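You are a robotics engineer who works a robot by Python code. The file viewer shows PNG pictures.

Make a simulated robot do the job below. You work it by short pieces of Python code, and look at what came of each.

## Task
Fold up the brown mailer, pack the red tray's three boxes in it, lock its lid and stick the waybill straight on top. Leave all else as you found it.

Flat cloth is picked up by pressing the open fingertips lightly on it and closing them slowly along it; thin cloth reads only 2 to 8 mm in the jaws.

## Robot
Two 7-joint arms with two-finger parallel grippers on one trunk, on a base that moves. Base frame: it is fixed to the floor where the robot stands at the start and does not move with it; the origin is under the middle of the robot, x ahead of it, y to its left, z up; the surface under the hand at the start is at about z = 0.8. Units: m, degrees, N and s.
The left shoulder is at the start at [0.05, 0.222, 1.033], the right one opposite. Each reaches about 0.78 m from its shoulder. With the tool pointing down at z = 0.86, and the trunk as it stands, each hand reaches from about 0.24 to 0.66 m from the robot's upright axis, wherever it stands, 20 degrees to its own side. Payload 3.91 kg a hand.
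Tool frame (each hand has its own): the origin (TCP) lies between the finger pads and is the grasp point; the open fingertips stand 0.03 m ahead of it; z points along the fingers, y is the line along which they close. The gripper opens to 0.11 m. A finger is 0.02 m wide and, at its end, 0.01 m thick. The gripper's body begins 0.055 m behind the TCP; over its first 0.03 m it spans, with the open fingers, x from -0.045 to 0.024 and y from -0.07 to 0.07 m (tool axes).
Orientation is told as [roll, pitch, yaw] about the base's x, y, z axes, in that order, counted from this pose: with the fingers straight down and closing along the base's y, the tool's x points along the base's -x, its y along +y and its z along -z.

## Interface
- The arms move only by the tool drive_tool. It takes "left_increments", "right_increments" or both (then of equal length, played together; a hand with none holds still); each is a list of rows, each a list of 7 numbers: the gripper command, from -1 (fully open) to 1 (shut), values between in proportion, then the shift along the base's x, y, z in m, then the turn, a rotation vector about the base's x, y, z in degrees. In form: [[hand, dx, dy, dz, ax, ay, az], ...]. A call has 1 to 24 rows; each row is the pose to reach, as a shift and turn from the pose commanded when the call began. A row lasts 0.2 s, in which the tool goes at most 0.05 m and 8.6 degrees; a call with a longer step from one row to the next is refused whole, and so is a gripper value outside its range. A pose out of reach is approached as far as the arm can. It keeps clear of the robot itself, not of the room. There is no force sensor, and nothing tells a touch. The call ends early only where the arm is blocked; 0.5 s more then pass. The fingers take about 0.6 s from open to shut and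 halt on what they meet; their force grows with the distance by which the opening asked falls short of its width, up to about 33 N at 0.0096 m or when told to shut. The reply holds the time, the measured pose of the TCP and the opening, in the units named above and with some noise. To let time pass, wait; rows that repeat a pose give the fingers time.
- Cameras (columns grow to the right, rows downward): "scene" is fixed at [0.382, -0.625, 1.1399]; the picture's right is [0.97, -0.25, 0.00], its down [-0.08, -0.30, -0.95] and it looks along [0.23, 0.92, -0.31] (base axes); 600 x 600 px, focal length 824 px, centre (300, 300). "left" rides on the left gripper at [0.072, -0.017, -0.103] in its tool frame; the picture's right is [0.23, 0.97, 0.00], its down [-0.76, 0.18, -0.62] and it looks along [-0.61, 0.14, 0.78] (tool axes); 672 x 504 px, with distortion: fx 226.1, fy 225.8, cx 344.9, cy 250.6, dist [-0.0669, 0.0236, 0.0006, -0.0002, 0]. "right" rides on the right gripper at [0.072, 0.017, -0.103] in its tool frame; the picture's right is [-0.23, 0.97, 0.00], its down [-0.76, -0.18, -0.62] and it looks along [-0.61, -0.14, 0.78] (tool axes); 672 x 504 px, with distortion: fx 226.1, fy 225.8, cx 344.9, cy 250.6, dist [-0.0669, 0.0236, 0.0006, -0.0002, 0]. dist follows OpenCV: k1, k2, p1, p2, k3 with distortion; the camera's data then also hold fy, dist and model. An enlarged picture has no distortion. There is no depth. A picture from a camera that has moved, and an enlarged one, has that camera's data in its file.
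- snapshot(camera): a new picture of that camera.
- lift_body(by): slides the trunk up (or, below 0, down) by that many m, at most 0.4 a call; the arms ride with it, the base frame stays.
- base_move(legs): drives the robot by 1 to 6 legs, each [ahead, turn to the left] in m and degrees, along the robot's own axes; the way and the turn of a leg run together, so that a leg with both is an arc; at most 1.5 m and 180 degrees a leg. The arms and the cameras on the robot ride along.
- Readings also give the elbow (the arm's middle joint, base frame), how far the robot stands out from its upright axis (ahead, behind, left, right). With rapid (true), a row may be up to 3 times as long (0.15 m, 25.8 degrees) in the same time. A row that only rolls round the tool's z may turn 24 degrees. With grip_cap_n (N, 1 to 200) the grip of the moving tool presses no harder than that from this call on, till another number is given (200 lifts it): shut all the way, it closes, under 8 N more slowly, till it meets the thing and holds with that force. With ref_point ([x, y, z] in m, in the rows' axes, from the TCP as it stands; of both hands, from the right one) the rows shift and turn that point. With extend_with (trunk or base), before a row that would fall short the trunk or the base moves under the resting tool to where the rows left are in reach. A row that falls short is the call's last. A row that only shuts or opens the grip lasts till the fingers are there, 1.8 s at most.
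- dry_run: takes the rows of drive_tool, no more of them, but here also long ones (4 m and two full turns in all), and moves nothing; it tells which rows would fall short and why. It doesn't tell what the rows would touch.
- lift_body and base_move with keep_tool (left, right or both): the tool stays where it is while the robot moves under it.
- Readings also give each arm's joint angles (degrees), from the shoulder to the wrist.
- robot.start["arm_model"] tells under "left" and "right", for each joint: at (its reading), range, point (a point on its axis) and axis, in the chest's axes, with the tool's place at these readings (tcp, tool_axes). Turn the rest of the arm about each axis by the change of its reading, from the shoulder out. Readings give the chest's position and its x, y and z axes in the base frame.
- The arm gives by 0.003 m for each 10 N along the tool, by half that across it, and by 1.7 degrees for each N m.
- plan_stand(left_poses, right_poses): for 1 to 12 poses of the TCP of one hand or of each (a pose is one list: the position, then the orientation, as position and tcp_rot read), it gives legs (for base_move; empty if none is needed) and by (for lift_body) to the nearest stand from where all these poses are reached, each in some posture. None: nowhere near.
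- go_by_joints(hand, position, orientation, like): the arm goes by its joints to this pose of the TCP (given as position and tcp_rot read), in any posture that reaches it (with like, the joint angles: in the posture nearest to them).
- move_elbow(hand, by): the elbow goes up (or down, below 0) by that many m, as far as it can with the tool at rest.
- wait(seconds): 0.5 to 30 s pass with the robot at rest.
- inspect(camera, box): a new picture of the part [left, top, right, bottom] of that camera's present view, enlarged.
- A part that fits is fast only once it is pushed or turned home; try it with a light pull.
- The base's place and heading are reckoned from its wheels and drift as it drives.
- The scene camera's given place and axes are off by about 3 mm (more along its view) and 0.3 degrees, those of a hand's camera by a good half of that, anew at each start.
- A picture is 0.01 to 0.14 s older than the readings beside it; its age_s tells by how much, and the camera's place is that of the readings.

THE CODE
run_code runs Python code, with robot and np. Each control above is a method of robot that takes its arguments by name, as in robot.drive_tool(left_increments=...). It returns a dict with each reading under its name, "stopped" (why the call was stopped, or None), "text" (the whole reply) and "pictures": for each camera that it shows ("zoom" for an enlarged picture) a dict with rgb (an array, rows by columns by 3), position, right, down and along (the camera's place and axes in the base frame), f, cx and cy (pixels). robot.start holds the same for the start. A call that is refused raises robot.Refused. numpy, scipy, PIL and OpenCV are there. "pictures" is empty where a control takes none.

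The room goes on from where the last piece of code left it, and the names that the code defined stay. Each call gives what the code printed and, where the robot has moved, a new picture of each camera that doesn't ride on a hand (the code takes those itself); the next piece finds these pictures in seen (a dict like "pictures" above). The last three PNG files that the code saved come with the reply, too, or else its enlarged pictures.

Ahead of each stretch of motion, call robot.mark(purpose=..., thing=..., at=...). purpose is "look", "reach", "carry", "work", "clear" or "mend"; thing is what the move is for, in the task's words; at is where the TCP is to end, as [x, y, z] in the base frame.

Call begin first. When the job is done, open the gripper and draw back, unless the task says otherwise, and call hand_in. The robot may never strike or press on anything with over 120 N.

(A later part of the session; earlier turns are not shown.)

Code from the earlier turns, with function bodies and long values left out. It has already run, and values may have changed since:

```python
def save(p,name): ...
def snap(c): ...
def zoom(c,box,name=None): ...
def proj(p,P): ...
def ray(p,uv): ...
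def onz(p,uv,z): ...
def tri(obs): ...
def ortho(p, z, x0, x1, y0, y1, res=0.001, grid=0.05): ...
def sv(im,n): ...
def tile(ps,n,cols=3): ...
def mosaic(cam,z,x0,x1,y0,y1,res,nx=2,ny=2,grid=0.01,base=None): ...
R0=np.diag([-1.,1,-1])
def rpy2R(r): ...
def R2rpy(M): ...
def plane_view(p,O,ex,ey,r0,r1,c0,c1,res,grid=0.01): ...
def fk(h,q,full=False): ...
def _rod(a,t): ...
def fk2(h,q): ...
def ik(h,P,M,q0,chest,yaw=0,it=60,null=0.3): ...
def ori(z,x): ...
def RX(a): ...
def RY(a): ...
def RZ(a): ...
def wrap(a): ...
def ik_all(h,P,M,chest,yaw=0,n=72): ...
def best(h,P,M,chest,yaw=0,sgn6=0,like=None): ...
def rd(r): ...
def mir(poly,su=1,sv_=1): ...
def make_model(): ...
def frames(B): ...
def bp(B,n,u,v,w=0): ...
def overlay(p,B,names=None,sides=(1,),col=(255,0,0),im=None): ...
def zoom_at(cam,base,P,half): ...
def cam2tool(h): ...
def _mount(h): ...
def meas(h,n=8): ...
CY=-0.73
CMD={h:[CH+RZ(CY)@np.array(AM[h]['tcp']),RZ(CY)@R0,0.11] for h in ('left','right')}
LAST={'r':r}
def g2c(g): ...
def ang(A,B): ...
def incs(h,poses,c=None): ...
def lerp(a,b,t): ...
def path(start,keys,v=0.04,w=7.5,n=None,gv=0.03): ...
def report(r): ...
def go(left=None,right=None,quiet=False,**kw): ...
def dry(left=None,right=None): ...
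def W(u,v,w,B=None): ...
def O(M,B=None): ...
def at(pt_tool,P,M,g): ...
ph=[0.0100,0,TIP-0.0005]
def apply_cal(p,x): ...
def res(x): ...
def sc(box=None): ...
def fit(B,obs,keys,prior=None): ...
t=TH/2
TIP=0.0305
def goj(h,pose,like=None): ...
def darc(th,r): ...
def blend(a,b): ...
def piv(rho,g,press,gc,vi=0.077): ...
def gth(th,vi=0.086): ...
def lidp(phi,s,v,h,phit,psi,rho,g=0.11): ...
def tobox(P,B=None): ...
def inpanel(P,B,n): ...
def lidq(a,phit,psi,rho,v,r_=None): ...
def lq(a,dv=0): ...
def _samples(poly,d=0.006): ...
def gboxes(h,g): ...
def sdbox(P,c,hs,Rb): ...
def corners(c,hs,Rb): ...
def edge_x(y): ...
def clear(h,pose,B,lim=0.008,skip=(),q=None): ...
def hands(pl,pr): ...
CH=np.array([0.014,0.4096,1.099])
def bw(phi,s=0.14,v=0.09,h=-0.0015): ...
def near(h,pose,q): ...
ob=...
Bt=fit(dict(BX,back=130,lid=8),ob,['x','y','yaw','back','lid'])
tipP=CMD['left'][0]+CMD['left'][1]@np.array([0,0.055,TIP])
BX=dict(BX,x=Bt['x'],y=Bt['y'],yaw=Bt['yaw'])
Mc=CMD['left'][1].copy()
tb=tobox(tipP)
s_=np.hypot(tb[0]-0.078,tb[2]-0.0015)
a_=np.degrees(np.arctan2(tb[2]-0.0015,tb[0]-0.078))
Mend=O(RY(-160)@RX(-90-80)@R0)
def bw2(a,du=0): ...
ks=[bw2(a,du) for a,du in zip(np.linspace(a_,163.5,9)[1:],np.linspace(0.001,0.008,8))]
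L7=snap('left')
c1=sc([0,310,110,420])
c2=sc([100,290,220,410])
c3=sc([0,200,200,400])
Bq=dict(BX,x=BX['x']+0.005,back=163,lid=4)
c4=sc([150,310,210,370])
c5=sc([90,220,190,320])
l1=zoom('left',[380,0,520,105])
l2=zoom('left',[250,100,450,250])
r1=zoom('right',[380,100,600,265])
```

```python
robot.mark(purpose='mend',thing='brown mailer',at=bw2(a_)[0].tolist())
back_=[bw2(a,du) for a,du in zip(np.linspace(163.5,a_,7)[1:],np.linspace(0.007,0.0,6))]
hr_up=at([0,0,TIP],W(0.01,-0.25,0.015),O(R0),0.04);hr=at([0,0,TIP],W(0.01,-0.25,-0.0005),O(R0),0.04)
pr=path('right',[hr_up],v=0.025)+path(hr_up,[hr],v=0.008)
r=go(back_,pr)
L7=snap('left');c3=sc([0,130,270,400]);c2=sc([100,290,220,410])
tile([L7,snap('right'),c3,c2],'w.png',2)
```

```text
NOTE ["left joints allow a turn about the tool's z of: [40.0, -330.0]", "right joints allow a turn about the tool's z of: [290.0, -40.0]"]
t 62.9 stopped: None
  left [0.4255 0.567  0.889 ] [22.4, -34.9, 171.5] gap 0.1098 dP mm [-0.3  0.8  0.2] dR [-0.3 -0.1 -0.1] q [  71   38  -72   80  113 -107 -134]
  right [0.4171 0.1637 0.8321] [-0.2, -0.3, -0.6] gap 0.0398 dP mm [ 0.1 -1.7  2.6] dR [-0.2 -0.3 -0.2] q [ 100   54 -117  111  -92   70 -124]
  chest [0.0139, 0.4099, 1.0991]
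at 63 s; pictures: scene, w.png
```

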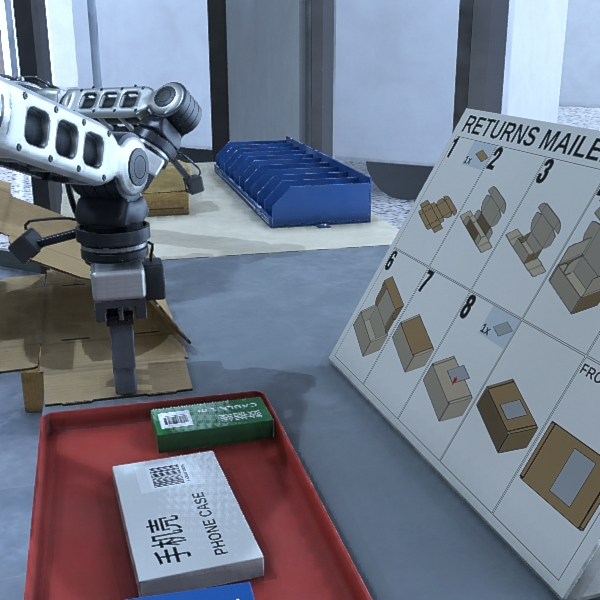

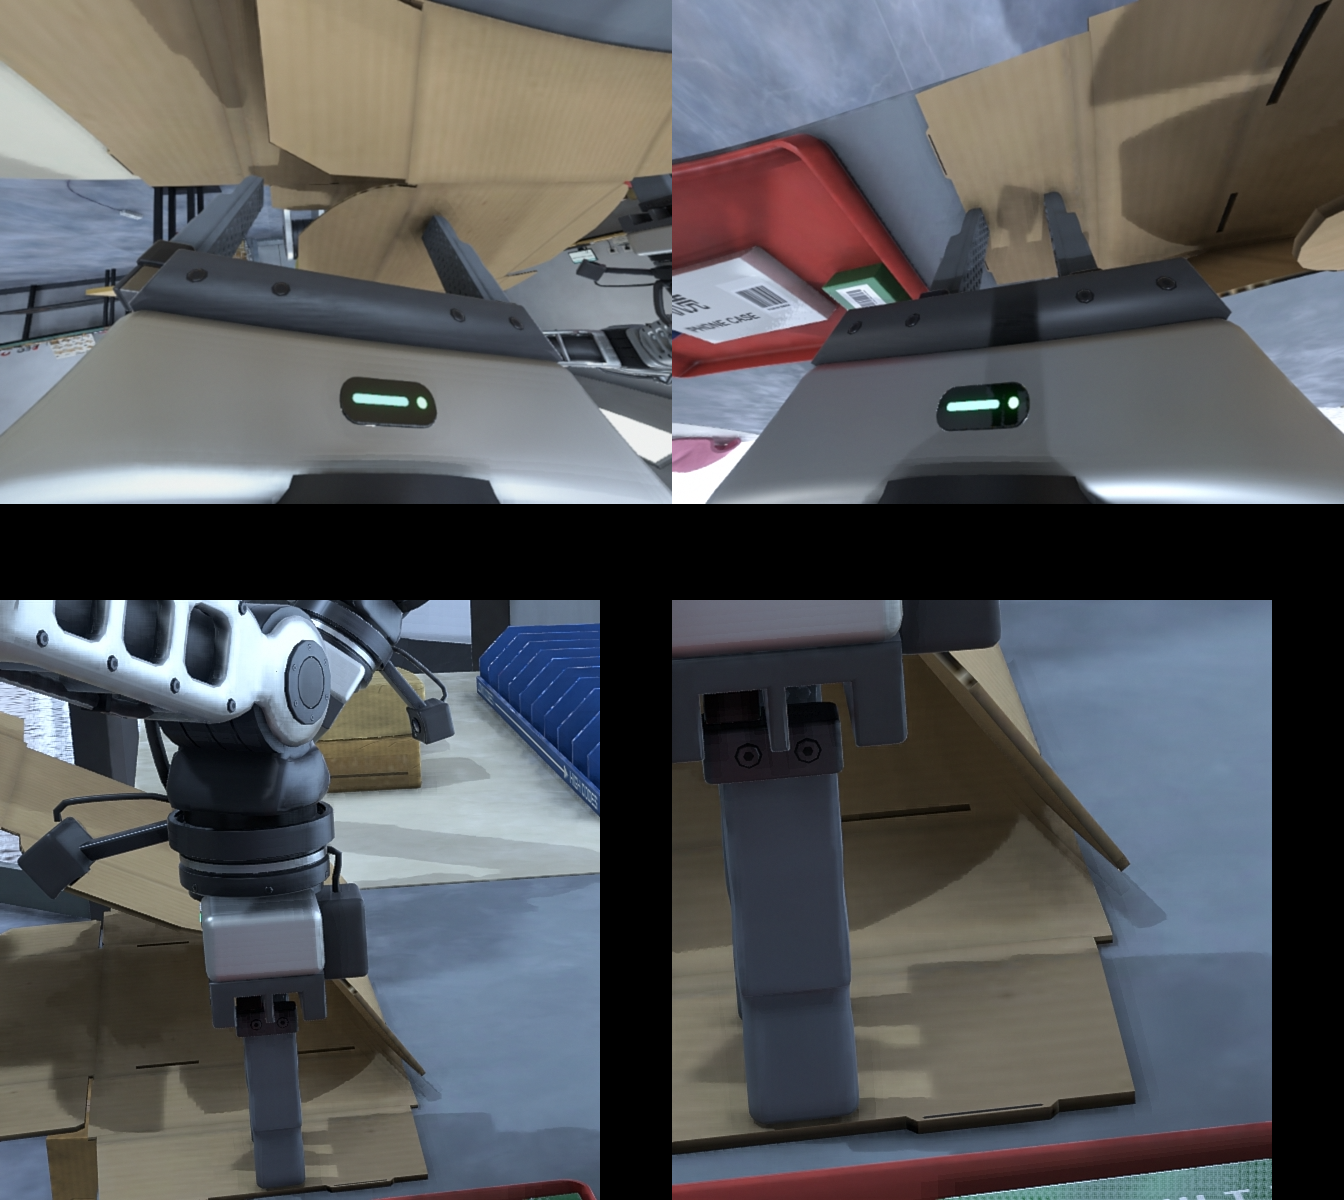

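```python
def bw3(a,s=0.109,v=0.0896):
    phi=np.interp(a,[60,90,110,a_],[68,98,122,145])
    psi=np.interp(phi,[60,90,110,140],[8,-8,-8,0]);tau=np.interp(phi,[60,90,110,125,145],[10,18,30,42,66])
    M=O(RY(-phi)@RZ(psi-5)@RX(-90-tau)@R0)
    return at([0,0.055,TIP],W(0.078+s*np.cos(np.radians(a)),v,0.0015+s*np.sin(np.radians(a))),M,0.11)
for a in (125,110,95,80,70): 
    p_=bw3(a);print(a,best('left',p_[0],p_[1],CH,CY,-1),clear('left',p_,dict(BX,back=a-7,lid=25,beL=-10,dustL=25)))
ks=path('left',[bw3(a) for a in np.arange(126,79,-5)],v=0.02,w=7);dry(ks)
```

```text
125 (array([  81.,   47.,  -93.,   84.,  134.,  -88., -128.]), 27, array([0.28, 0.83, 1.07])) [('f+tip', 'lid', -1)]
110 (array([  64.,   49.,  -72.,   82.,  137.,  -89., -115.]), 26, array([0.26, 0.84, 1.01])) [('f+tip', 'lid', -1)]
95 (array([ 50.,  45., -52.,  80., 135., -89., -95.]), 26, array([0.25, 0.83, 0.97])) [('f+tip', 'lid', -1), ('f+tip', 'dustL', 5)]
80 (array([ 48.,  42., -47.,  75., 137., -87., -82.]), 27, array([0.25, 0.82, 0.95])) [('f+tip', 'lid', -1), ('f+tip', 'dustL', 3)]
70 (array([ 46.,  37., -43.,  68., 140., -89., -76.]), 24, array([0.25, 0.8 , 0.94])) [('f+tip', 'lid', -1), ('f+tip', 'dustL', 2), ('f+mid', 'lid', 8), ('f+mid', 'dustL', 7)]
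dry 12 every row is in reach
at 63 s; pictures: scene
```

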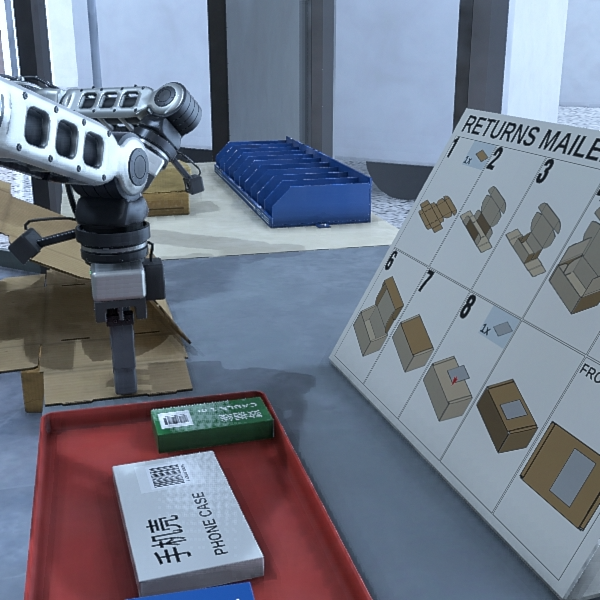

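```python
robot.mark(purpose='clear',thing='brown mailer',at=ks[-1][0].tolist())
r=go(ks)
L7=snap('left');c3=sc([60,40,340,400]);c2=sc([140,260,290,410])
tile([L7,c3,c2],'w.png',3)
```

```text
NOTE ["left joints allow a turn about the tool's z of: [90.0, -270.0]"]
t 65.7 stopped: None
  left [0.4635 0.5493 0.9181] [-23.3, -77.7, -85.4] gap 0.1098 dP mm [ 1.7 -0.1 -1.2] dR [-0.2  0.2 -0.4] q [ 56  46 -63  76 147 -83 -88]
  right [0.4171 0.1638 0.8321] [-0.2, -0.3, -0.6] gap 0.04 dP mm [ 0.1 -1.6  2.6] dR [-0.2 -0.3 -0.2] q [ 100   54 -117  111  -92   70 -124]
  chest [0.014, 0.4099, 1.0986]
at 66 s; pictures: scene
```

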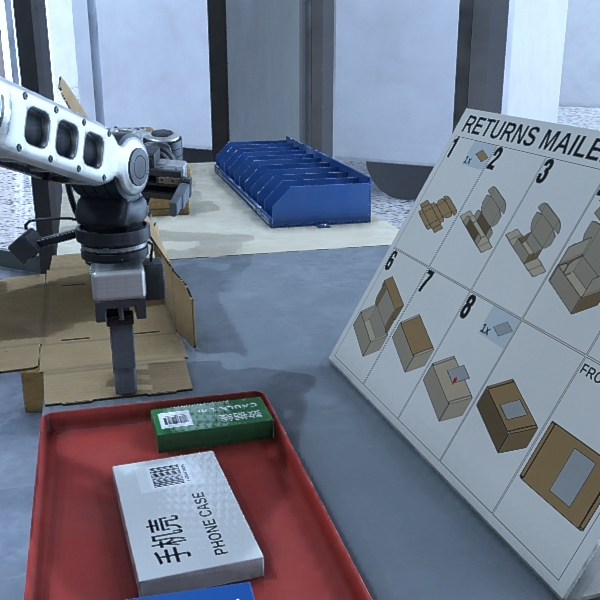

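```python
R7=snap('right');c3=sc([30,50,230,250]);c2=sc([120,210,260,380]);Bq=dict(BX,back=92,lid=20,beL=-10,beR=-10)
tile([overlay(L7,Bq),overlay(R7,Bq),overlay(c3,Bq),overlay(c2,Bq)],'w.png',2)
```

```text
at 66 s; pictures: w.png
```

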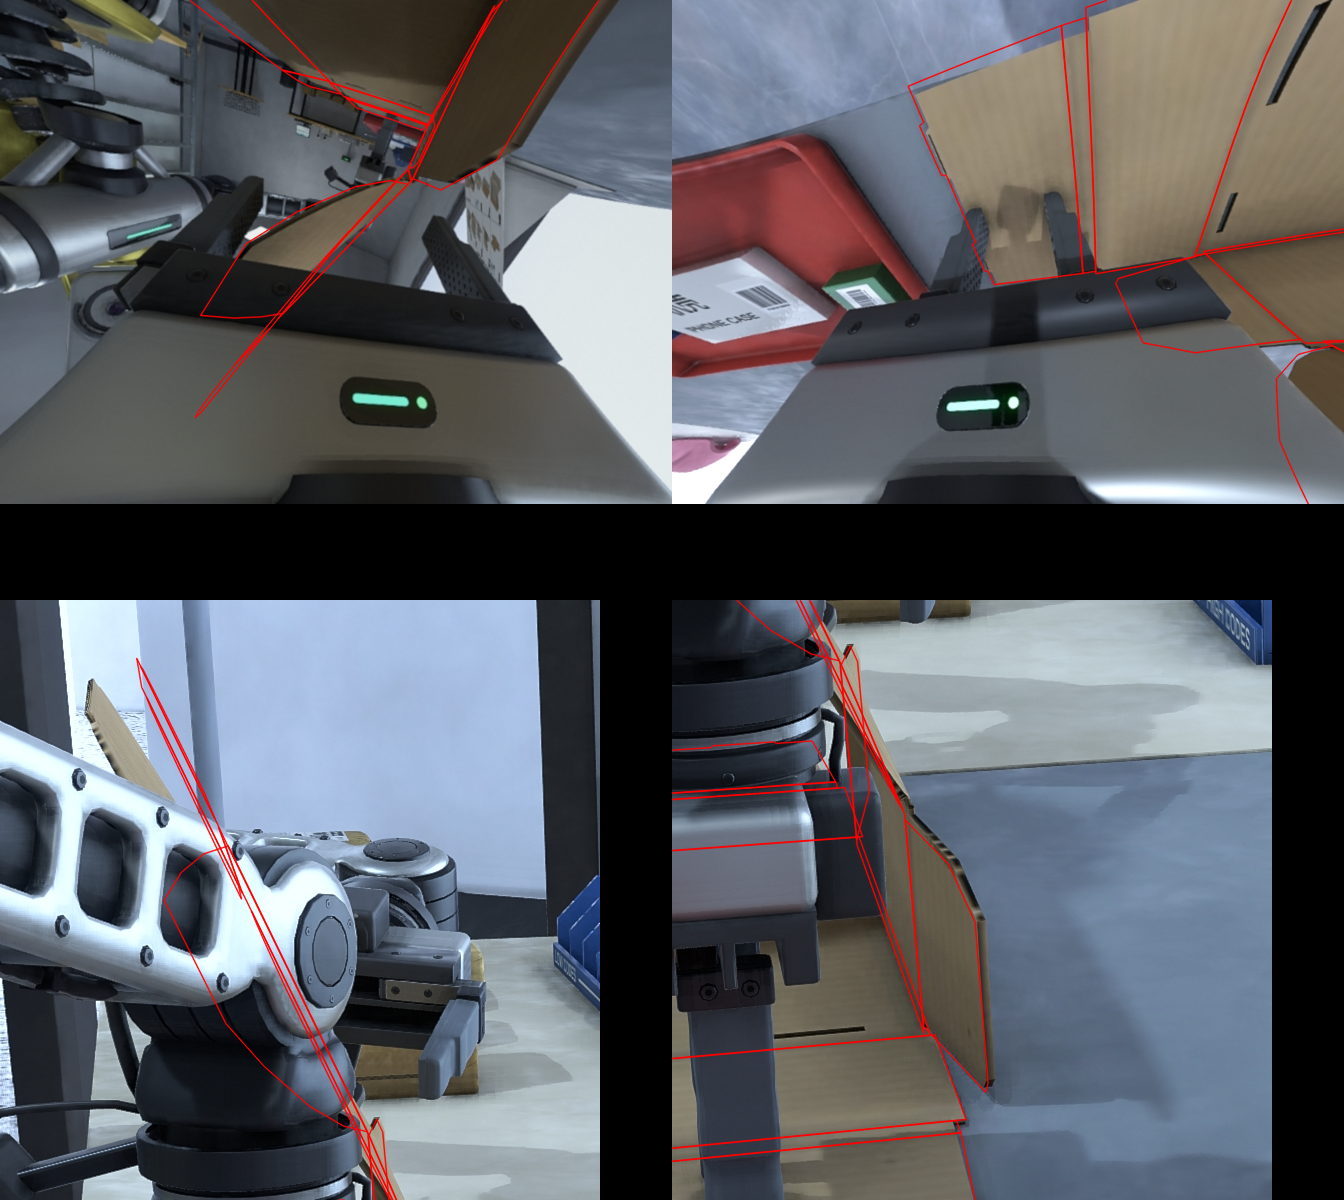

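```python
l1=zoom('left',[330,90,530,240]);l2=zoom('left',[200,150,440,330]);r1=zoom('right',[480,200,672,400])
tile([l1,l2,r1,c2],'w.png',2)
```

```text
at 66 s; pictures: w.png
```

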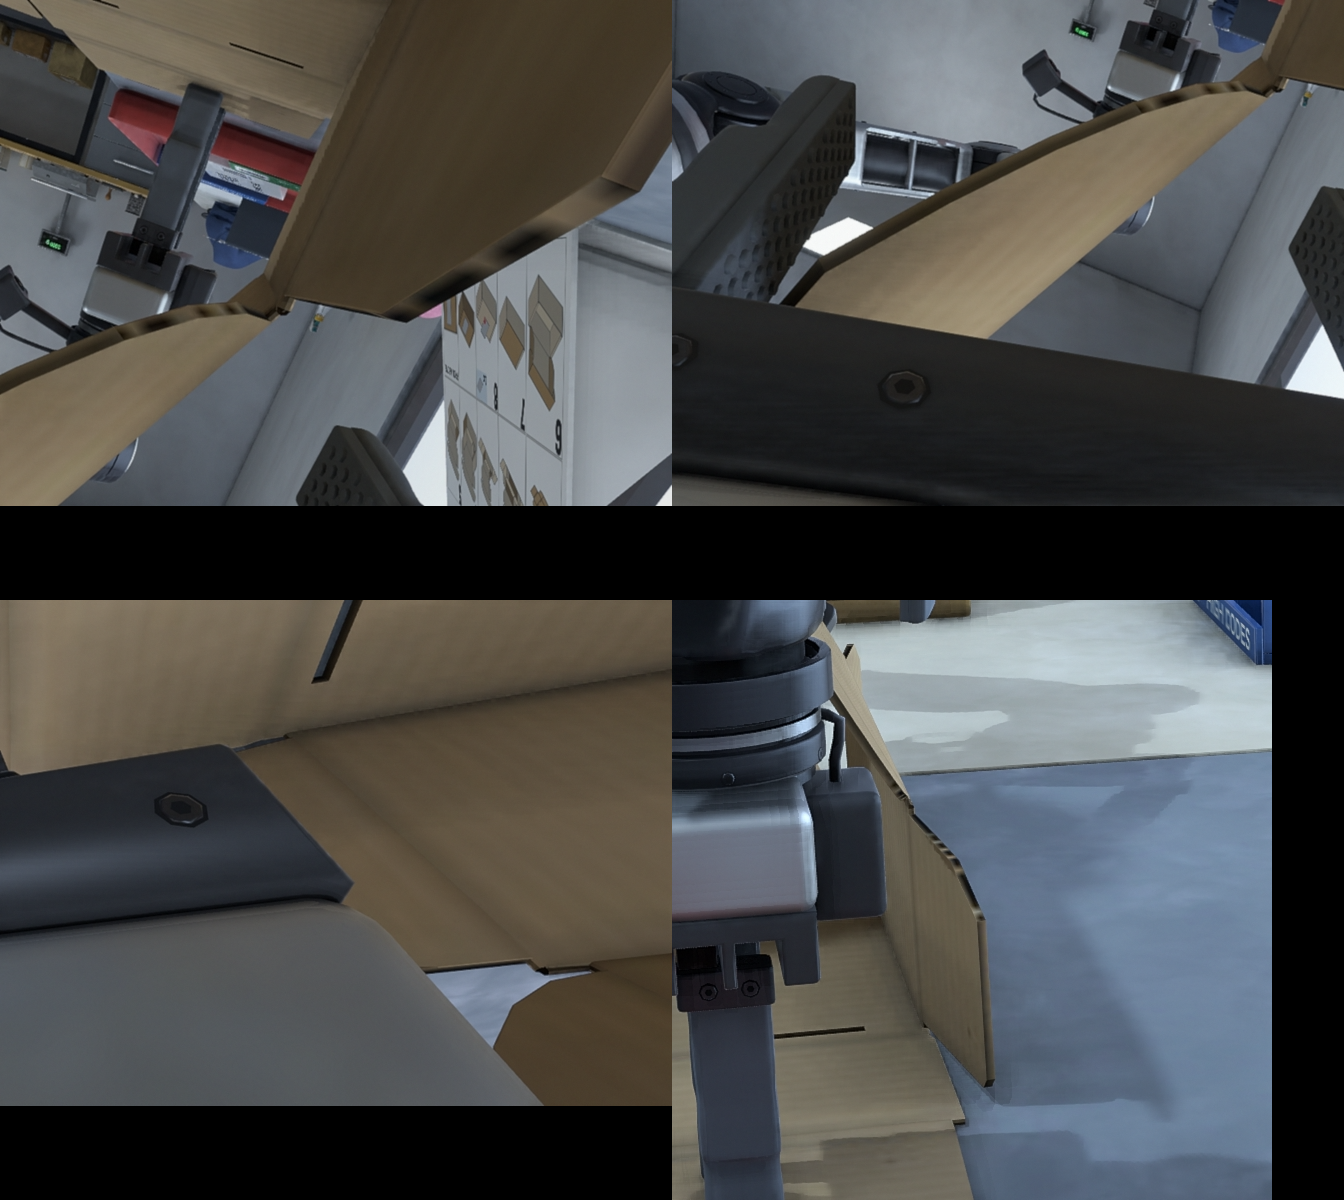

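```python
hr2=at([0,-0.028,TIP],W(0.01,-0.25-0.028,-0.001),O(RX(9)@R0),0.04)
robot.mark(purpose='clear',thing='brown mailer',at=hr2[0].tolist())
r=go(right=path('right',[hr2],n=3))
L7=snap('left');c3=sc([60,40,340,400])
tile([overlay(L7,Bq),overlay(c3,Bq)],'w.png',2)
```

```text
NOTE ["right joints allow a turn about the tool's z of: [300.0, -40.0]"]
t 66.6 stopped: None
  left [0.4632 0.5496 0.9179] [-22.3, -77.7, -86.2] gap 0.1098 dP mm [ 1.4  0.2 -1.4] dR [-0.2 -0.  -0.3] q [ 56  46 -63  76 147 -83 -88]
  right [0.4169 0.1603 0.8352] [8.5, -0.1, -0.4] gap 0.0395 dP mm [-0.1 -0.   2.2] dR [-0.5 -0.1  0. ] q [  98   60 -115  110  -86   66 -132]
  chest [0.0135, 0.4108, 1.0983]
at 67 s; pictures: scene, w.png
```

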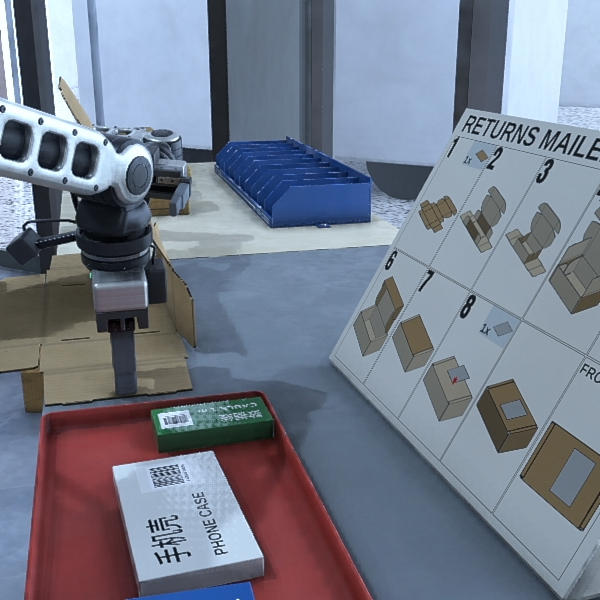

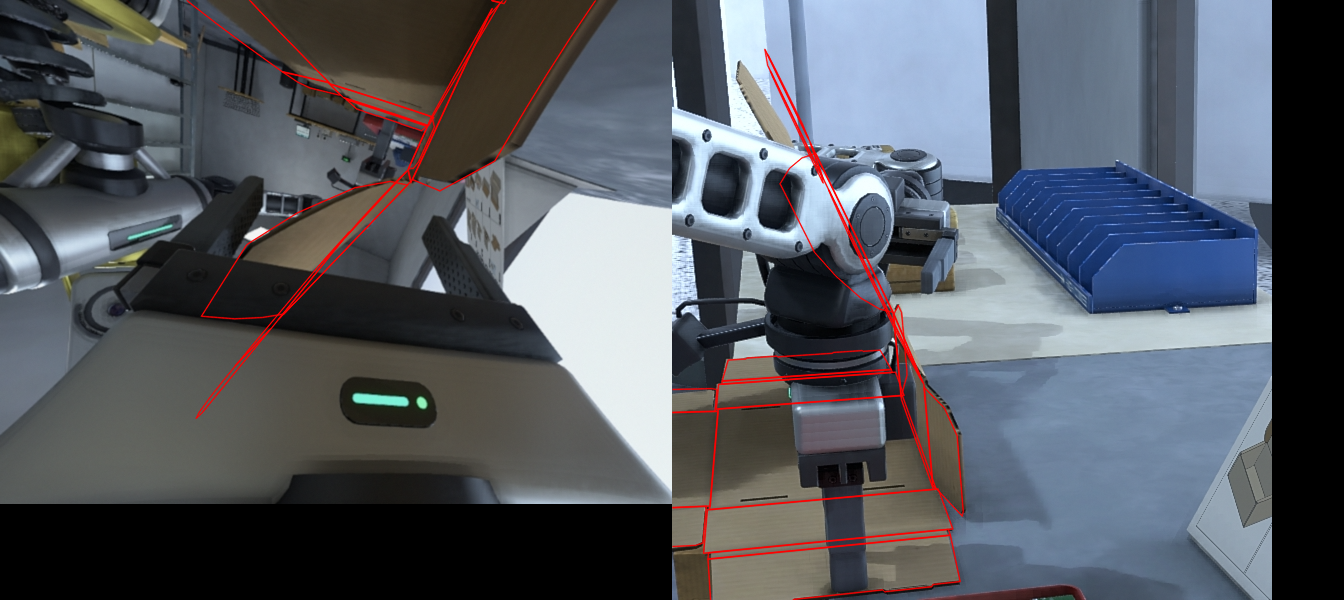

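```python
BX=dict(x=0.4095,y=0.4150,yaw=-0.6,zt=0.7995,back=91.5,lid=25.5,dustL=25,beL=-10,beR=-10,front=3)
def chk(h,poses,B,lim=0.006,q=None,ign=(),Bs=None):
    q=np.array(LAST['r'][h+'_joint angles']) if q is None else q
    for i,p_ in enumerate(poses):
        q2=near(h,p_,q)
        if q2 is None: print(i,'no IK');continue
        q=q2;c=[x for x in clear(h,p_,Bs[i] if Bs else B,lim,q=q) if not any(x[0].startswith(a) and x[1].startswith(b) for a,b in ign)]
        if c or i==len(poses)-1: print(h,i,q.round(0),c)
    return q
cl=tuple(CMD['left'])
w0=(cl[0]+RZ(BX['yaw'])@np.array([-0.02,0.115,0.02]),cl[1],0.11)
Mhl=O(RY(-8)@R0)
w1=at([0,0,TIP],W(-0.11,0.20,0.10),lerp((0,cl[1],0),(0,Mhl,0),0.72)[1],0.06)
w2=at(ph,W(-0.115,0.08,0.035),Mhl,0.04);w3=at(ph,W(-0.004,0.06,0.014),Mhl,0.04);hl=at(ph,W(-0.004,0.06,-0.003),Mhl,0.04)
pl=path('left',[w0,w1,w2],w=8.3,v=0.045)+path(w2,[w3],v=0.028)+path(w3,[hl],v=0.009)
print(len(pl));ql=chk('left',pl,BX,ign=[('f','base'),('f','table')])
def fw(th,v=-0.095):
    beta=np.interp(th,[0,55,110,137],[35,30,6,4]);g=np.interp(th,[0,70,115],[0.11,0.11,0.06])
    M=O(RY(-beta)@RZ(-90)@R0);c,s=np.cos(np.radians(th)),np.sin(np.radians(th))
    rr=np.interp(th,[0,58,62,137],[0.0755,0.0755,0.058,0.058]);back=0.018 if th<60 else 0.0
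    if th>=60: rr=0.058
    return at([0,-g/2,TIP-back],W(-0.078-rr*c-0.0015*s,v,0.0015+rr*s-0.0015*c),M,g)
ths=[0,10,20,30,40,50,59,70,80,90,100,110,120,130,137]
f0=fw(0);f0=(f0[0]+[-0.004,0,-0.004],f0[1],0.11)
for th in ths:
    p_=fw(th);print(th,best('right',p_[0],p_[1],CH,CY,1),hands(hl,p_),clear('right',p_,dict(BX,front=th,back=77,lid=21),0.004))
```

```text
25
12 no IK
13 no IK
14 no IK
15 no IK
16 no IK
left 20 [  54.   28.  -65.  123.   57. -110.   80.] [('wrist', 'flap', 3), ('fore', 'flap', 16)]
left 21 [  55.   27.  -65.  117.   56. -108.   77.] [('wrist', 'lid', 5), ('wrist', 'flap', -13), ('fore', 'lid', 14), ('fore', 'flap', -2), ('fore', 'lockL', 15)]
left 22 [  56.   25.  -65.  112.   56. -106.   73.] [('aux', 'lid', 5), ('neck', 'lid', -4), ('wrist', 'lid', -17), ('wrist', 'flap', -26), ('wrist', 'dustL', 4), ('fore', 'lid', -8), ('fore', 'flap', -20), ('fore', 'dustL', 6), ('fore', 'lockL', 2)]
left 23 [  55.   25.  -65.  112.   54. -106.   73.] [('neck', 'lid', -1), ('wrist', 'lid', -15), ('wrist', 'flap', -23), ('wrist', 'dustL', 4), ('fore', 'lid', -10), ('fore', 'flap', -16), ('fore', 'dustL', 6), ('fore', 'lockL', 5)]
left 24 [  53.   25.  -65.  111.   53. -105.   72.] [('neck', 'lid', 2), ('wrist', 'lid', -14), ('wrist', 'flap', -20), ('wrist', 'dustL', 4), ('fore', 'lid', -11), ('fore', 'flap', -12), ('fore', 'dustL', 7), ('fore', 'lockL', 9)]
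0 None (np.float64(0.042), 'left', 'cam', 'cam') [('f-tip', 'front', -1)]
10 None (np.float64(0.045), 'right', 'cam', 'cam') [('f-tip', 'front', -1)]
20 None (np.float64(0.048), 'left', 'cam', 'cam') [('f-tip', 'front', -1)]
30 None (np.float64(0.051), 'left', 'cam', 'cam') [('f-tip', 'front', 0)]
40 None (np.float64(0.053), 'right', 'cam', 'cam') [('f-tip', 'front', 0)]
50 None (np.float64(0.045), 'right', 'cam', 'wrist') [('f-tip', 'front', 0)]
59 (array([ 102.,   29., -109.,  142., -120.,   85.,   27.]), 30, array([0.33, 0.06, 1.15])) (np.float64(0.028), 'right', 'cam', 'wrist') [('f-tip', 'front', 0), ('f-mid', 'front', 1)]
70 (array([ 100.,   32., -104.,  137., -113.,   84.,   18.]), 31, array([0.32, 0.04, 1.14])) (np.float64(0.013), 'right', 'cam', 'wrist') [('f-tip', 'front', 0)]
80 (array([ 101.,   32., -104.,  133., -108.,   81.,   13.]), 34, array([0.32, 0.04, 1.14])) (np.float64(0.009), 'right', 'cam', 'wrist') [('f-tip', 'front', 0)]
90 (array([  96.,   34.,  -99.,  129., -105.,   84.,    7.]), 31, array([0.32, 0.03, 1.12])) (np.float64(0.005), 'right', 'cam', 'wrist') [('f-tip', 'front', 0)]
100 (array([  96.,   34.,  -99.,  125., -100.,   82.,    2.]), 33, array([0.32, 0.04, 1.12])) (np.float64(0.005), 'right', 'cam', 'wrist') [('f-tip', 'front', 0)]
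110 (array([  95.,   33., -100.,  120.,  -96.,   82.,   -3.]), 33, array([0.32, 0.04, 1.12])) (np.float64(0.005), 'right', 'cam', 'wrist') [('f-tip', 'front', 0)]
120 (array([  94.,   33., -100.,  118.,  -96.,   81.,   -4.]), 34, array([0.32, 0.04, 1.12])) (np.float64(0.005), 'right', 'cam', 'wrist') [('f-tip', 'front', 0)]
130 (array([  93.,   32., -100.,  116.,  -95.,   81.,   -6.]), 34, array([0.32, 0.04, 1.11])) (np.float64(0.005), 'right', 'cam', 'wrist') [('f-tip', 'front', 0)]
137 (array([ 88.,  33., -95., 114., -98.,  85.,  -8.]), 30, array([0.32, 0.04, 1.09])) (np.float64(0.005), 'right', 'cam', 'wrist') [('f-tip', 'front', 0)]
at 67 s; pictures: none, as the robot has not moved
```

```python
robot.mark(purpose='clear',thing='brown mailer',at=w0[0].tolist())
w0=(cl[0]+RZ(BX['yaw'])@np.array([-0.02,0.12,0.0]),cl[1],0.11)
pl=path('left',[w0],v=0.04);chk('left',pl,BX)
hrz=(CMD['right'][0]+[0,-0.01,0.006],CMD['right'][1],0.04)
r=go(pl,path('right',[hrz],n=3),quiet=True)
def lift(by,**kw):
    global CH
    r=robot.lift_body(by=by,**kw);LAST['r']=r;keep=kw.get('keep_tool')
    for h in CMD:
        if keep not in (h,'both'): CMD[h][0]=CMD[h][0]+[0,0,by]
    CH=CH+[0,0,by];report(r);return r
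r=lift(0.09)
def hp(u,v,w): return at(ph,W(u,v,w),O(RX(-12)@RY(-8)@R0),0.0)
w2=hp(-0.115,0.09,0.035);w3=hp(-0.004,0.05,0.014);hl=hp(-0.004,0.05,-0.0025)
w1=at([0,0,TIP],W(-0.10,0.21,0.12),lerp((0,cl[1],0),(0,w2[1],0),0.7)[1],0.03)
pl=path('left',[w1,w2],w=8.3,v=0.045)+path(w2,[w3],v=0.028)+path(w3,[hl],v=0.009)
print(len(pl));ql=chk('left',pl,BX,ign=[('f','base'),('f','table')])
for th in ths[::2]:
    p_=fw(th,-0.085);print(th,best('right',p_[0],p_[1],CH,CY,1),hands(hl,p_))
fa=fw(0,-0.085);fa0=(fa[0]+[-0.012,0,0.05],fa[1],0.11);fa1=(fa[0]+[-0.006,0,-0.002],fa[1],0.11)
pr=path('right',[fa0,fa1],w=8,v=0.035);chk('right',pr,BX)
dry(pl,path('right',[fa0,fa1],w=8,v=0.035,n=len(pl)))
```

```text
left 3 [ 55.  57. -63.  69. 151. -98. -96.] []
NOTE ["left joints allow a turn about the tool's z of: [90.0, -270.0]", "right joints allow a turn about the tool's z of: [310.0, -30.0]"]
t 69.8 stopped: None
  left [0.4427 0.6678 1.0087] [-22.5, -77.4, -85.6] gap 0.1098 dP mm [-0.4 -1.8 -0.6] dR [0.1 0.  0.1] q [ 54  57 -60  69 150 -98 -95]
  right [0.4172 0.1493 0.9274] [9.1, -0.1, -0.5] gap 0.0401 dP mm [ 0.2 -1.  -1.6] dR [ 0.1 -0.1 -0.1] q [  99   62 -116  110  -86   65 -135]
  chest [0.0161, 0.4107, 1.1899]
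21
left 16 [ 26.  30. -50. 119.  40. -95.  62.] [('wrist', 'flap', 1), ('wrist', 'lockL', 4), ('fore', 'flap', 18), ('fore', 'lockL', 18)]
left 17 [ 29.  27. -51. 114.  41. -94.  60.] [('wrist', 'lid', 4), ('wrist', 'flap', -13), ('wrist', 'dustL', -2), ('wrist', 'lockL', -10), ('fore', 'lid', 13), ('fore', 'flap', 0), ('fore', 'dustL', 18), ('fore', 'lockL', 3)]
left 18 [ 32.  25. -51. 108.  41. -92.  58.] [('aux', 'lid', 5), ('neck', 'lid', -4), ('neck', 'flap', 3), ('neck', 'dustL', -5), ('wrist', 'lid', -17), ('wrist', 'flap', -26), ('wrist', 'dustL', -17), ('wrist', 'lockL', -23), ('fore', 'lid', -10), ('fore', 'flap', -18), ('fore', 'dustL', -1), ('fore', 'lockL', -8)]
left 19 [ 31.  25. -51. 107.  40. -91.  57.] [('neck', 'lid', -1), ('neck', 'dustL', -1), ('wrist', 'lid', -16), ('wrist', 'flap', -23), ('wrist', 'dustL', -16), ('wrist', 'lockL', -20), ('fore', 'lid', -11), ('fore', 'flap', -14), ('fore', 'dustL', -4), ('fore', 'lockL', -5)]
left 20 [ 30.  25. -51. 106.  40. -90.  57.] [('neck', 'lid', 1), ('neck', 'dustL', -1), ('wrist', 'lid', -14), ('wrist', 'flap', -20), ('wrist', 'dustL', -16), ('wrist', 'lockL', -17), ('fore', 'lid', -10), ('fore', 'flap', -11), ('fore', 'dustL', -5), ('fore', 'lockL', -2)]
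0 (array([-29.,  -2., -36., 133., 147.,  77., -66.]), 17, array([-0.07,  0.21,  0.92])) (np.float64(0.046), 'left', 'cam', 'cam')
20 (array([-24.,  -3., -37., 136., 148.,  86., -68.]), 16, array([-0.04,  0.22,  0.91])) (np.float64(0.052), 'right', 'cam', 'cam')
40 (array([  91.,   16., -128.,  137., -143.,   85.,   43.]), 19, array([0.35, 0.11, 1.18])) (np.float64(0.054), 'left', 'cam', 'cam')
59 (array([  88.,   24., -119.,  134., -139.,   84.,   31.]), 25, array([0.34, 0.08, 1.17])) (np.float64(0.047), 'right', 'cam', 'wrist')
80 (array([  80.,   31., -104.,  128., -128.,   84.,   12.]), 31, array([0.32, 0.05, 1.14])) (np.float64(0.034), 'left', 'wrist', 'cam')
100 (array([  76.,   31.,  -98.,  120., -118.,   83.,    1.]), 32, array([0.32, 0.05, 1.12])) (np.float64(0.029), 'right', 'cam', 'wrist')
120 (array([  76.,   30.,  -97.,  113., -112.,   81.,   -5.]), 34, array([0.32, 0.05, 1.12])) (np.float64(0.027), 'right', 'cam', 'wrist')
137 (array([  70.,   30.,  -92.,  108., -114.,   84.,  -10.]), 31, array([0.31, 0.05, 1.1 ])) (np.float64(0.025), 'right', 'cam', 'wrist')
right 1 [  97.   64. -115.  120.  -95.   59. -110.] [('body', 'lockR', 4)]
right 2 [  95.   64. -115.  125. -102.   57.  -97.] [('body', 'lockR', -1)]
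right 3 [  93.   64. -114.  129. -110.   56.  -82.] [('body', 'lockR', 2)]
9 no IK
right 13 [  69.   20. -125.  133. -163.   97.   37.] []
dry 21 right hand would fall short: row 14, 15, 16 (row 14: joint 4 at its end (1 is at the shoulder); short by 0.007 m and 3.0 degrees; another posture of the arm reaches the last pose; with extend_with the robot looks for a place from which the rows are in reach)
at 70 s; pictures: scene
```

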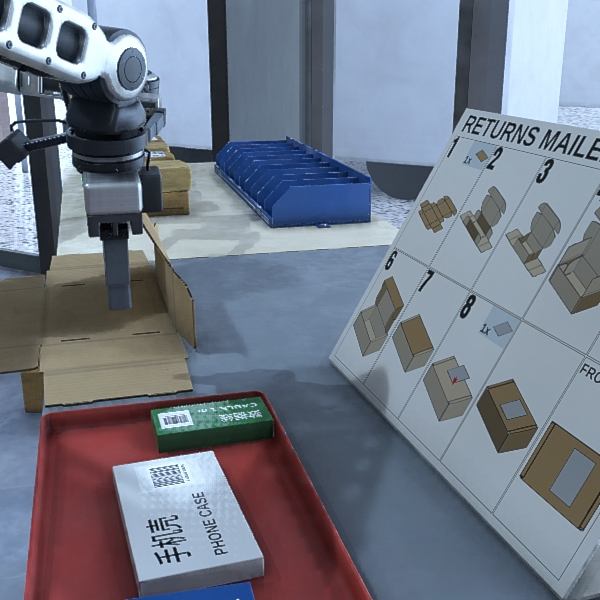

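```python
def fw(th,v=-0.098):
    beta=np.interp(th,[0,55,110,137],[28,26,6,4]);g=np.interp(th,[0,70,115],[0.11,0.11,0.06])
    M=O(RY(-beta)@RZ(-90)@R0);c,s=np.cos(np.radians(th)),np.sin(np.radians(th))
    rr=0.0755 if th<64 else 0.058;back=0.018 if th<64 else 0.0
    return at([0,-g/2,TIP-back],W(-0.078-rr*c-0.0015*s,v,0.0015+rr*s-0.0015*c),M,g)
def hp(u,v,w): return at(ph,W(u,v,w),O(RX(-9)@RY(-8)@R0),0.0)
w2=hp(-0.115,0.07,0.035);w3=hp(-0.004,0.045,0.014);hl=hp(-0.004,0.045,-0.0025)
w1=at([0,0,TIP],W(-0.10,0.21,0.12),lerp((0,cl[1],0),(0,w2[1],0),0.7)[1],0.03)
pl=path('left',[w1,w2],w=8.3,v=0.045)+path(w2,[w3],v=0.028)+path(w3,[hl],v=0.009)
fa=fw(0);fa0=(fa[0]+[-0.010,-0.02,0.03],fa[1],0.11);fa1=(fa[0]+[-0.007,0,0.0],fa[1],0.11)
fm=at([0,0,TIP],W(-0.06,-0.25,0.045),O(RY(-8)@RZ(-35)@R0),0.08)
pr=path('right',[fm,fa0,fa1],w=8,v=0.035,n=len(pl));chk('right',pr,BX)
print(min(hands(a,b) for a,b in zip(pl,pr)),hands(hl,fw(137)))
dry(pl,pr)
```

```text
right 19 [  59.   35. -108.  138. -161.   96.   18.] [('f-tip', 'front', 0), ('f-tip', 'feR', 0)]
right 20 [  56.   32. -108.  134. -163.   95.   17.] []
(np.float64(0.039), 'left', 'cam', 'cam') (np.float64(0.023), 'right', 'cam', 'wrist')
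dry 21 every row is in reach
at 70 s; pictures: scene
```

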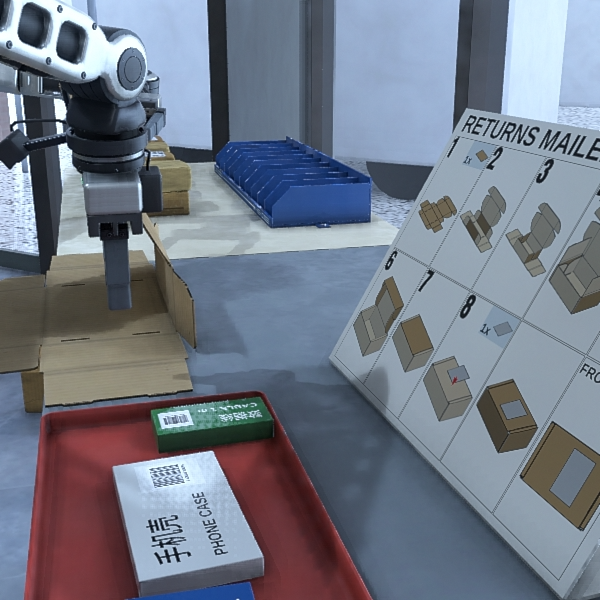

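```python
fa0=(fa[0]+[-0.026,-0.015,0.03],fa[1],0.11);fa1=(fa[0]+[-0.008,0,0.0],fa[1],0.11)
pr=path('right',[fm,fa0,fa1],w=8,v=0.035,n=len(pl));chk('right',pr,BX);dry(pl,pr)
robot.mark(purpose='reach',thing='brown mailer',at=fa1[0].tolist())
r=go(pl,pr)
L7=snap('left');R7=snap('right');c3=sc([0,100,300,400])
tile([overlay(L7,BX),overlay(R7,BX),overlay(c3,BX)],'w.png',2)
```

```text
right 20 [  56.   32. -108.  134. -163.   95.   18.] []
dry 21 every row is in reach
NOTE ["left joints allow a turn about the tool's z of: [270.0, -140.0]", "right joints allow a turn about the tool's z of: [150.0, -230.0]"]
t 74.5 stopped: None
  left [0.4134 0.4667 0.8364] [-8.3, -8.2, 0.5] gap 0.0444 dP mm [1.7 1.8 8.2] dR [ 0.8 -0.3 -0. ] q [ 47  29 -72 106  49 -84  69]
  right [0.2876 0.3181 0.8349] [28.2, 0.1, -90.8] gap 0.1098 dP mm [-2.1 -0.1 -1.5] dR [ 0.1 -0.2 -0.2] q [  59   31 -112  134 -162   94   21]
  chest [0.0127, 0.4106, 1.1892]
at 75 s; pictures: scene, w.png
```

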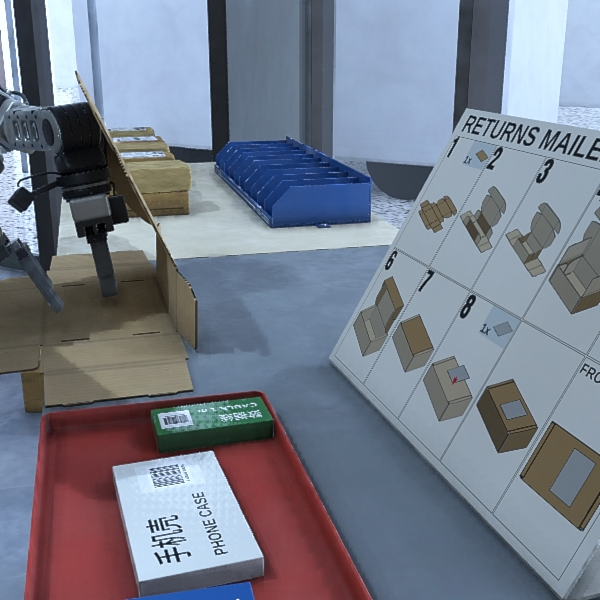

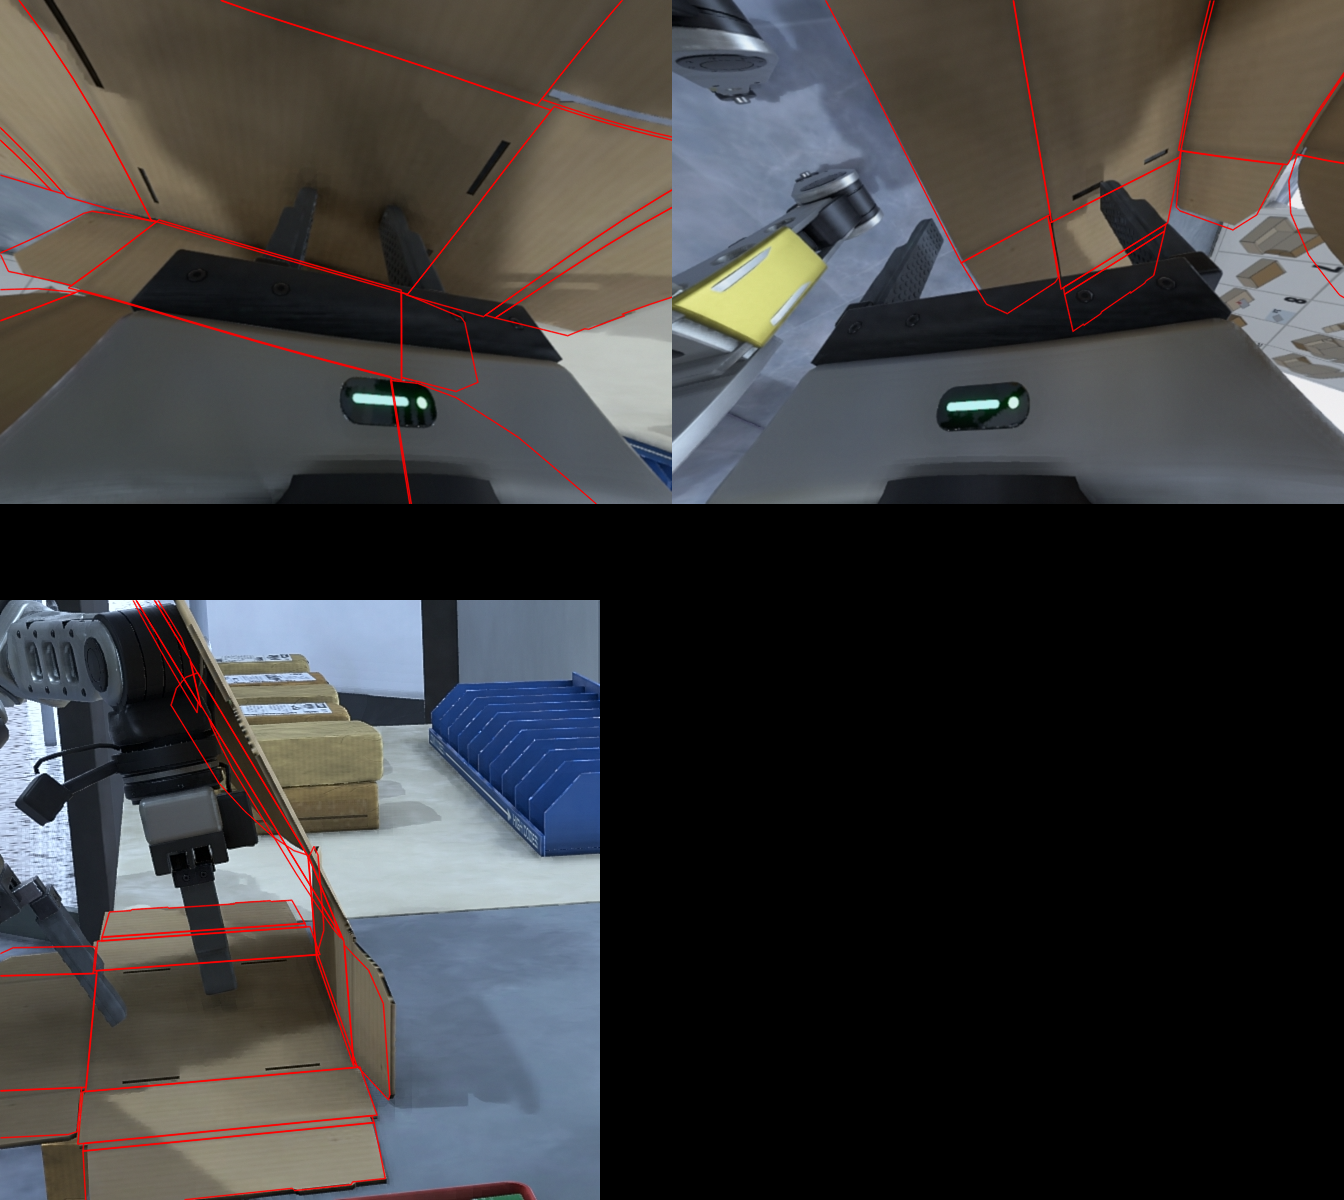

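```python
ks=[fw(th) for th in (0,8,16,24,32,40,48,56,63,72,81,90,99,108,117,125,131,136)]
pr=path('right',ks,v=0.012,w=5);print(len(pr));dry(right=pr)
robot.mark(purpose='work',thing='brown mailer',at=pr[-1][0].tolist())
r=go(right=pr)
L7=snap('left');R7=snap('right');c3=sc([0,200,220,420]);Bq=dict(BX,front=136)
tile([overlay(L7,Bq),overlay(R7,Bq),overlay(c3,Bq),c3],'w.png',2)
```

```text
14
dry 14 every row is in reach
NOTE ["right joints allow a turn about the tool's z of: [210.0, -170.0]"]
t 80.0 stopped: None
  left [0.4155 0.4673 0.834 ] [-8.7, -8.4, 0.9] gap 0.0002 dP mm [3.8 2.4 5.8] dR [ 0.4 -0.5  0.3] q [ 47  29 -71 105  48 -84  69]
  right [0.3973 0.3158 0.8748] [4.1, 0.0, -90.4] gap 0.0596 dP mm [-1.6 -1.3 -0.1] dR [-0.  -0.   0.2] q [  71   33  -93  110 -113   82  -11]
  chest [0.0142, 0.4107, 1.1883]
at 80 s; pictures: scene, w.png
```

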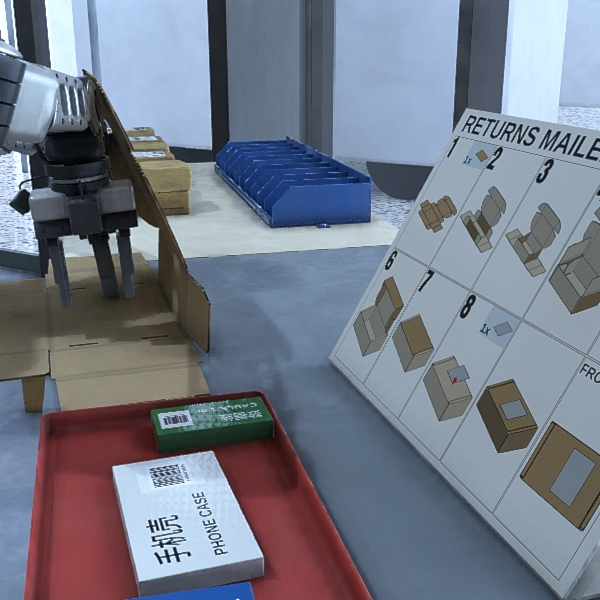

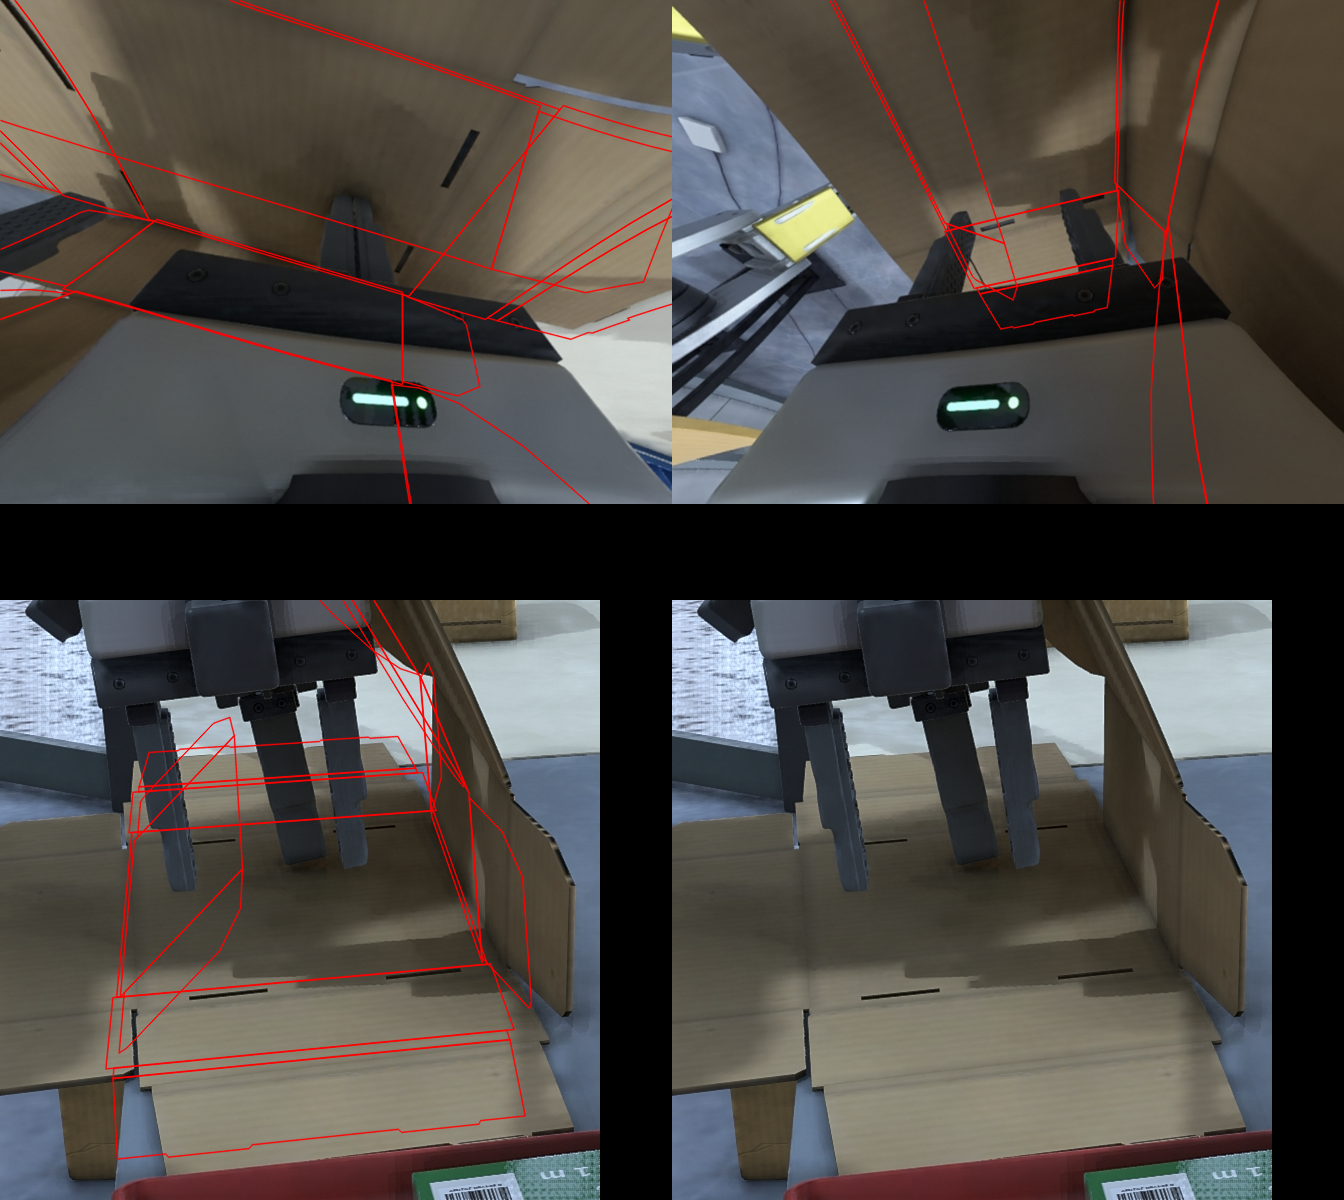

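```python
c1=sc([0,320,110,430]);c2=sc([130,280,250,400]);c3=sc([30,235,160,330]);R7=snap('right');r1=zoom('right',[0,0,336,252]);l1=zoom('left',[420,20,672,209])
tile([c1,c2,c3,r1,l1],'w.png',2)
```

```text
at 80 s; pictures: w.png
```

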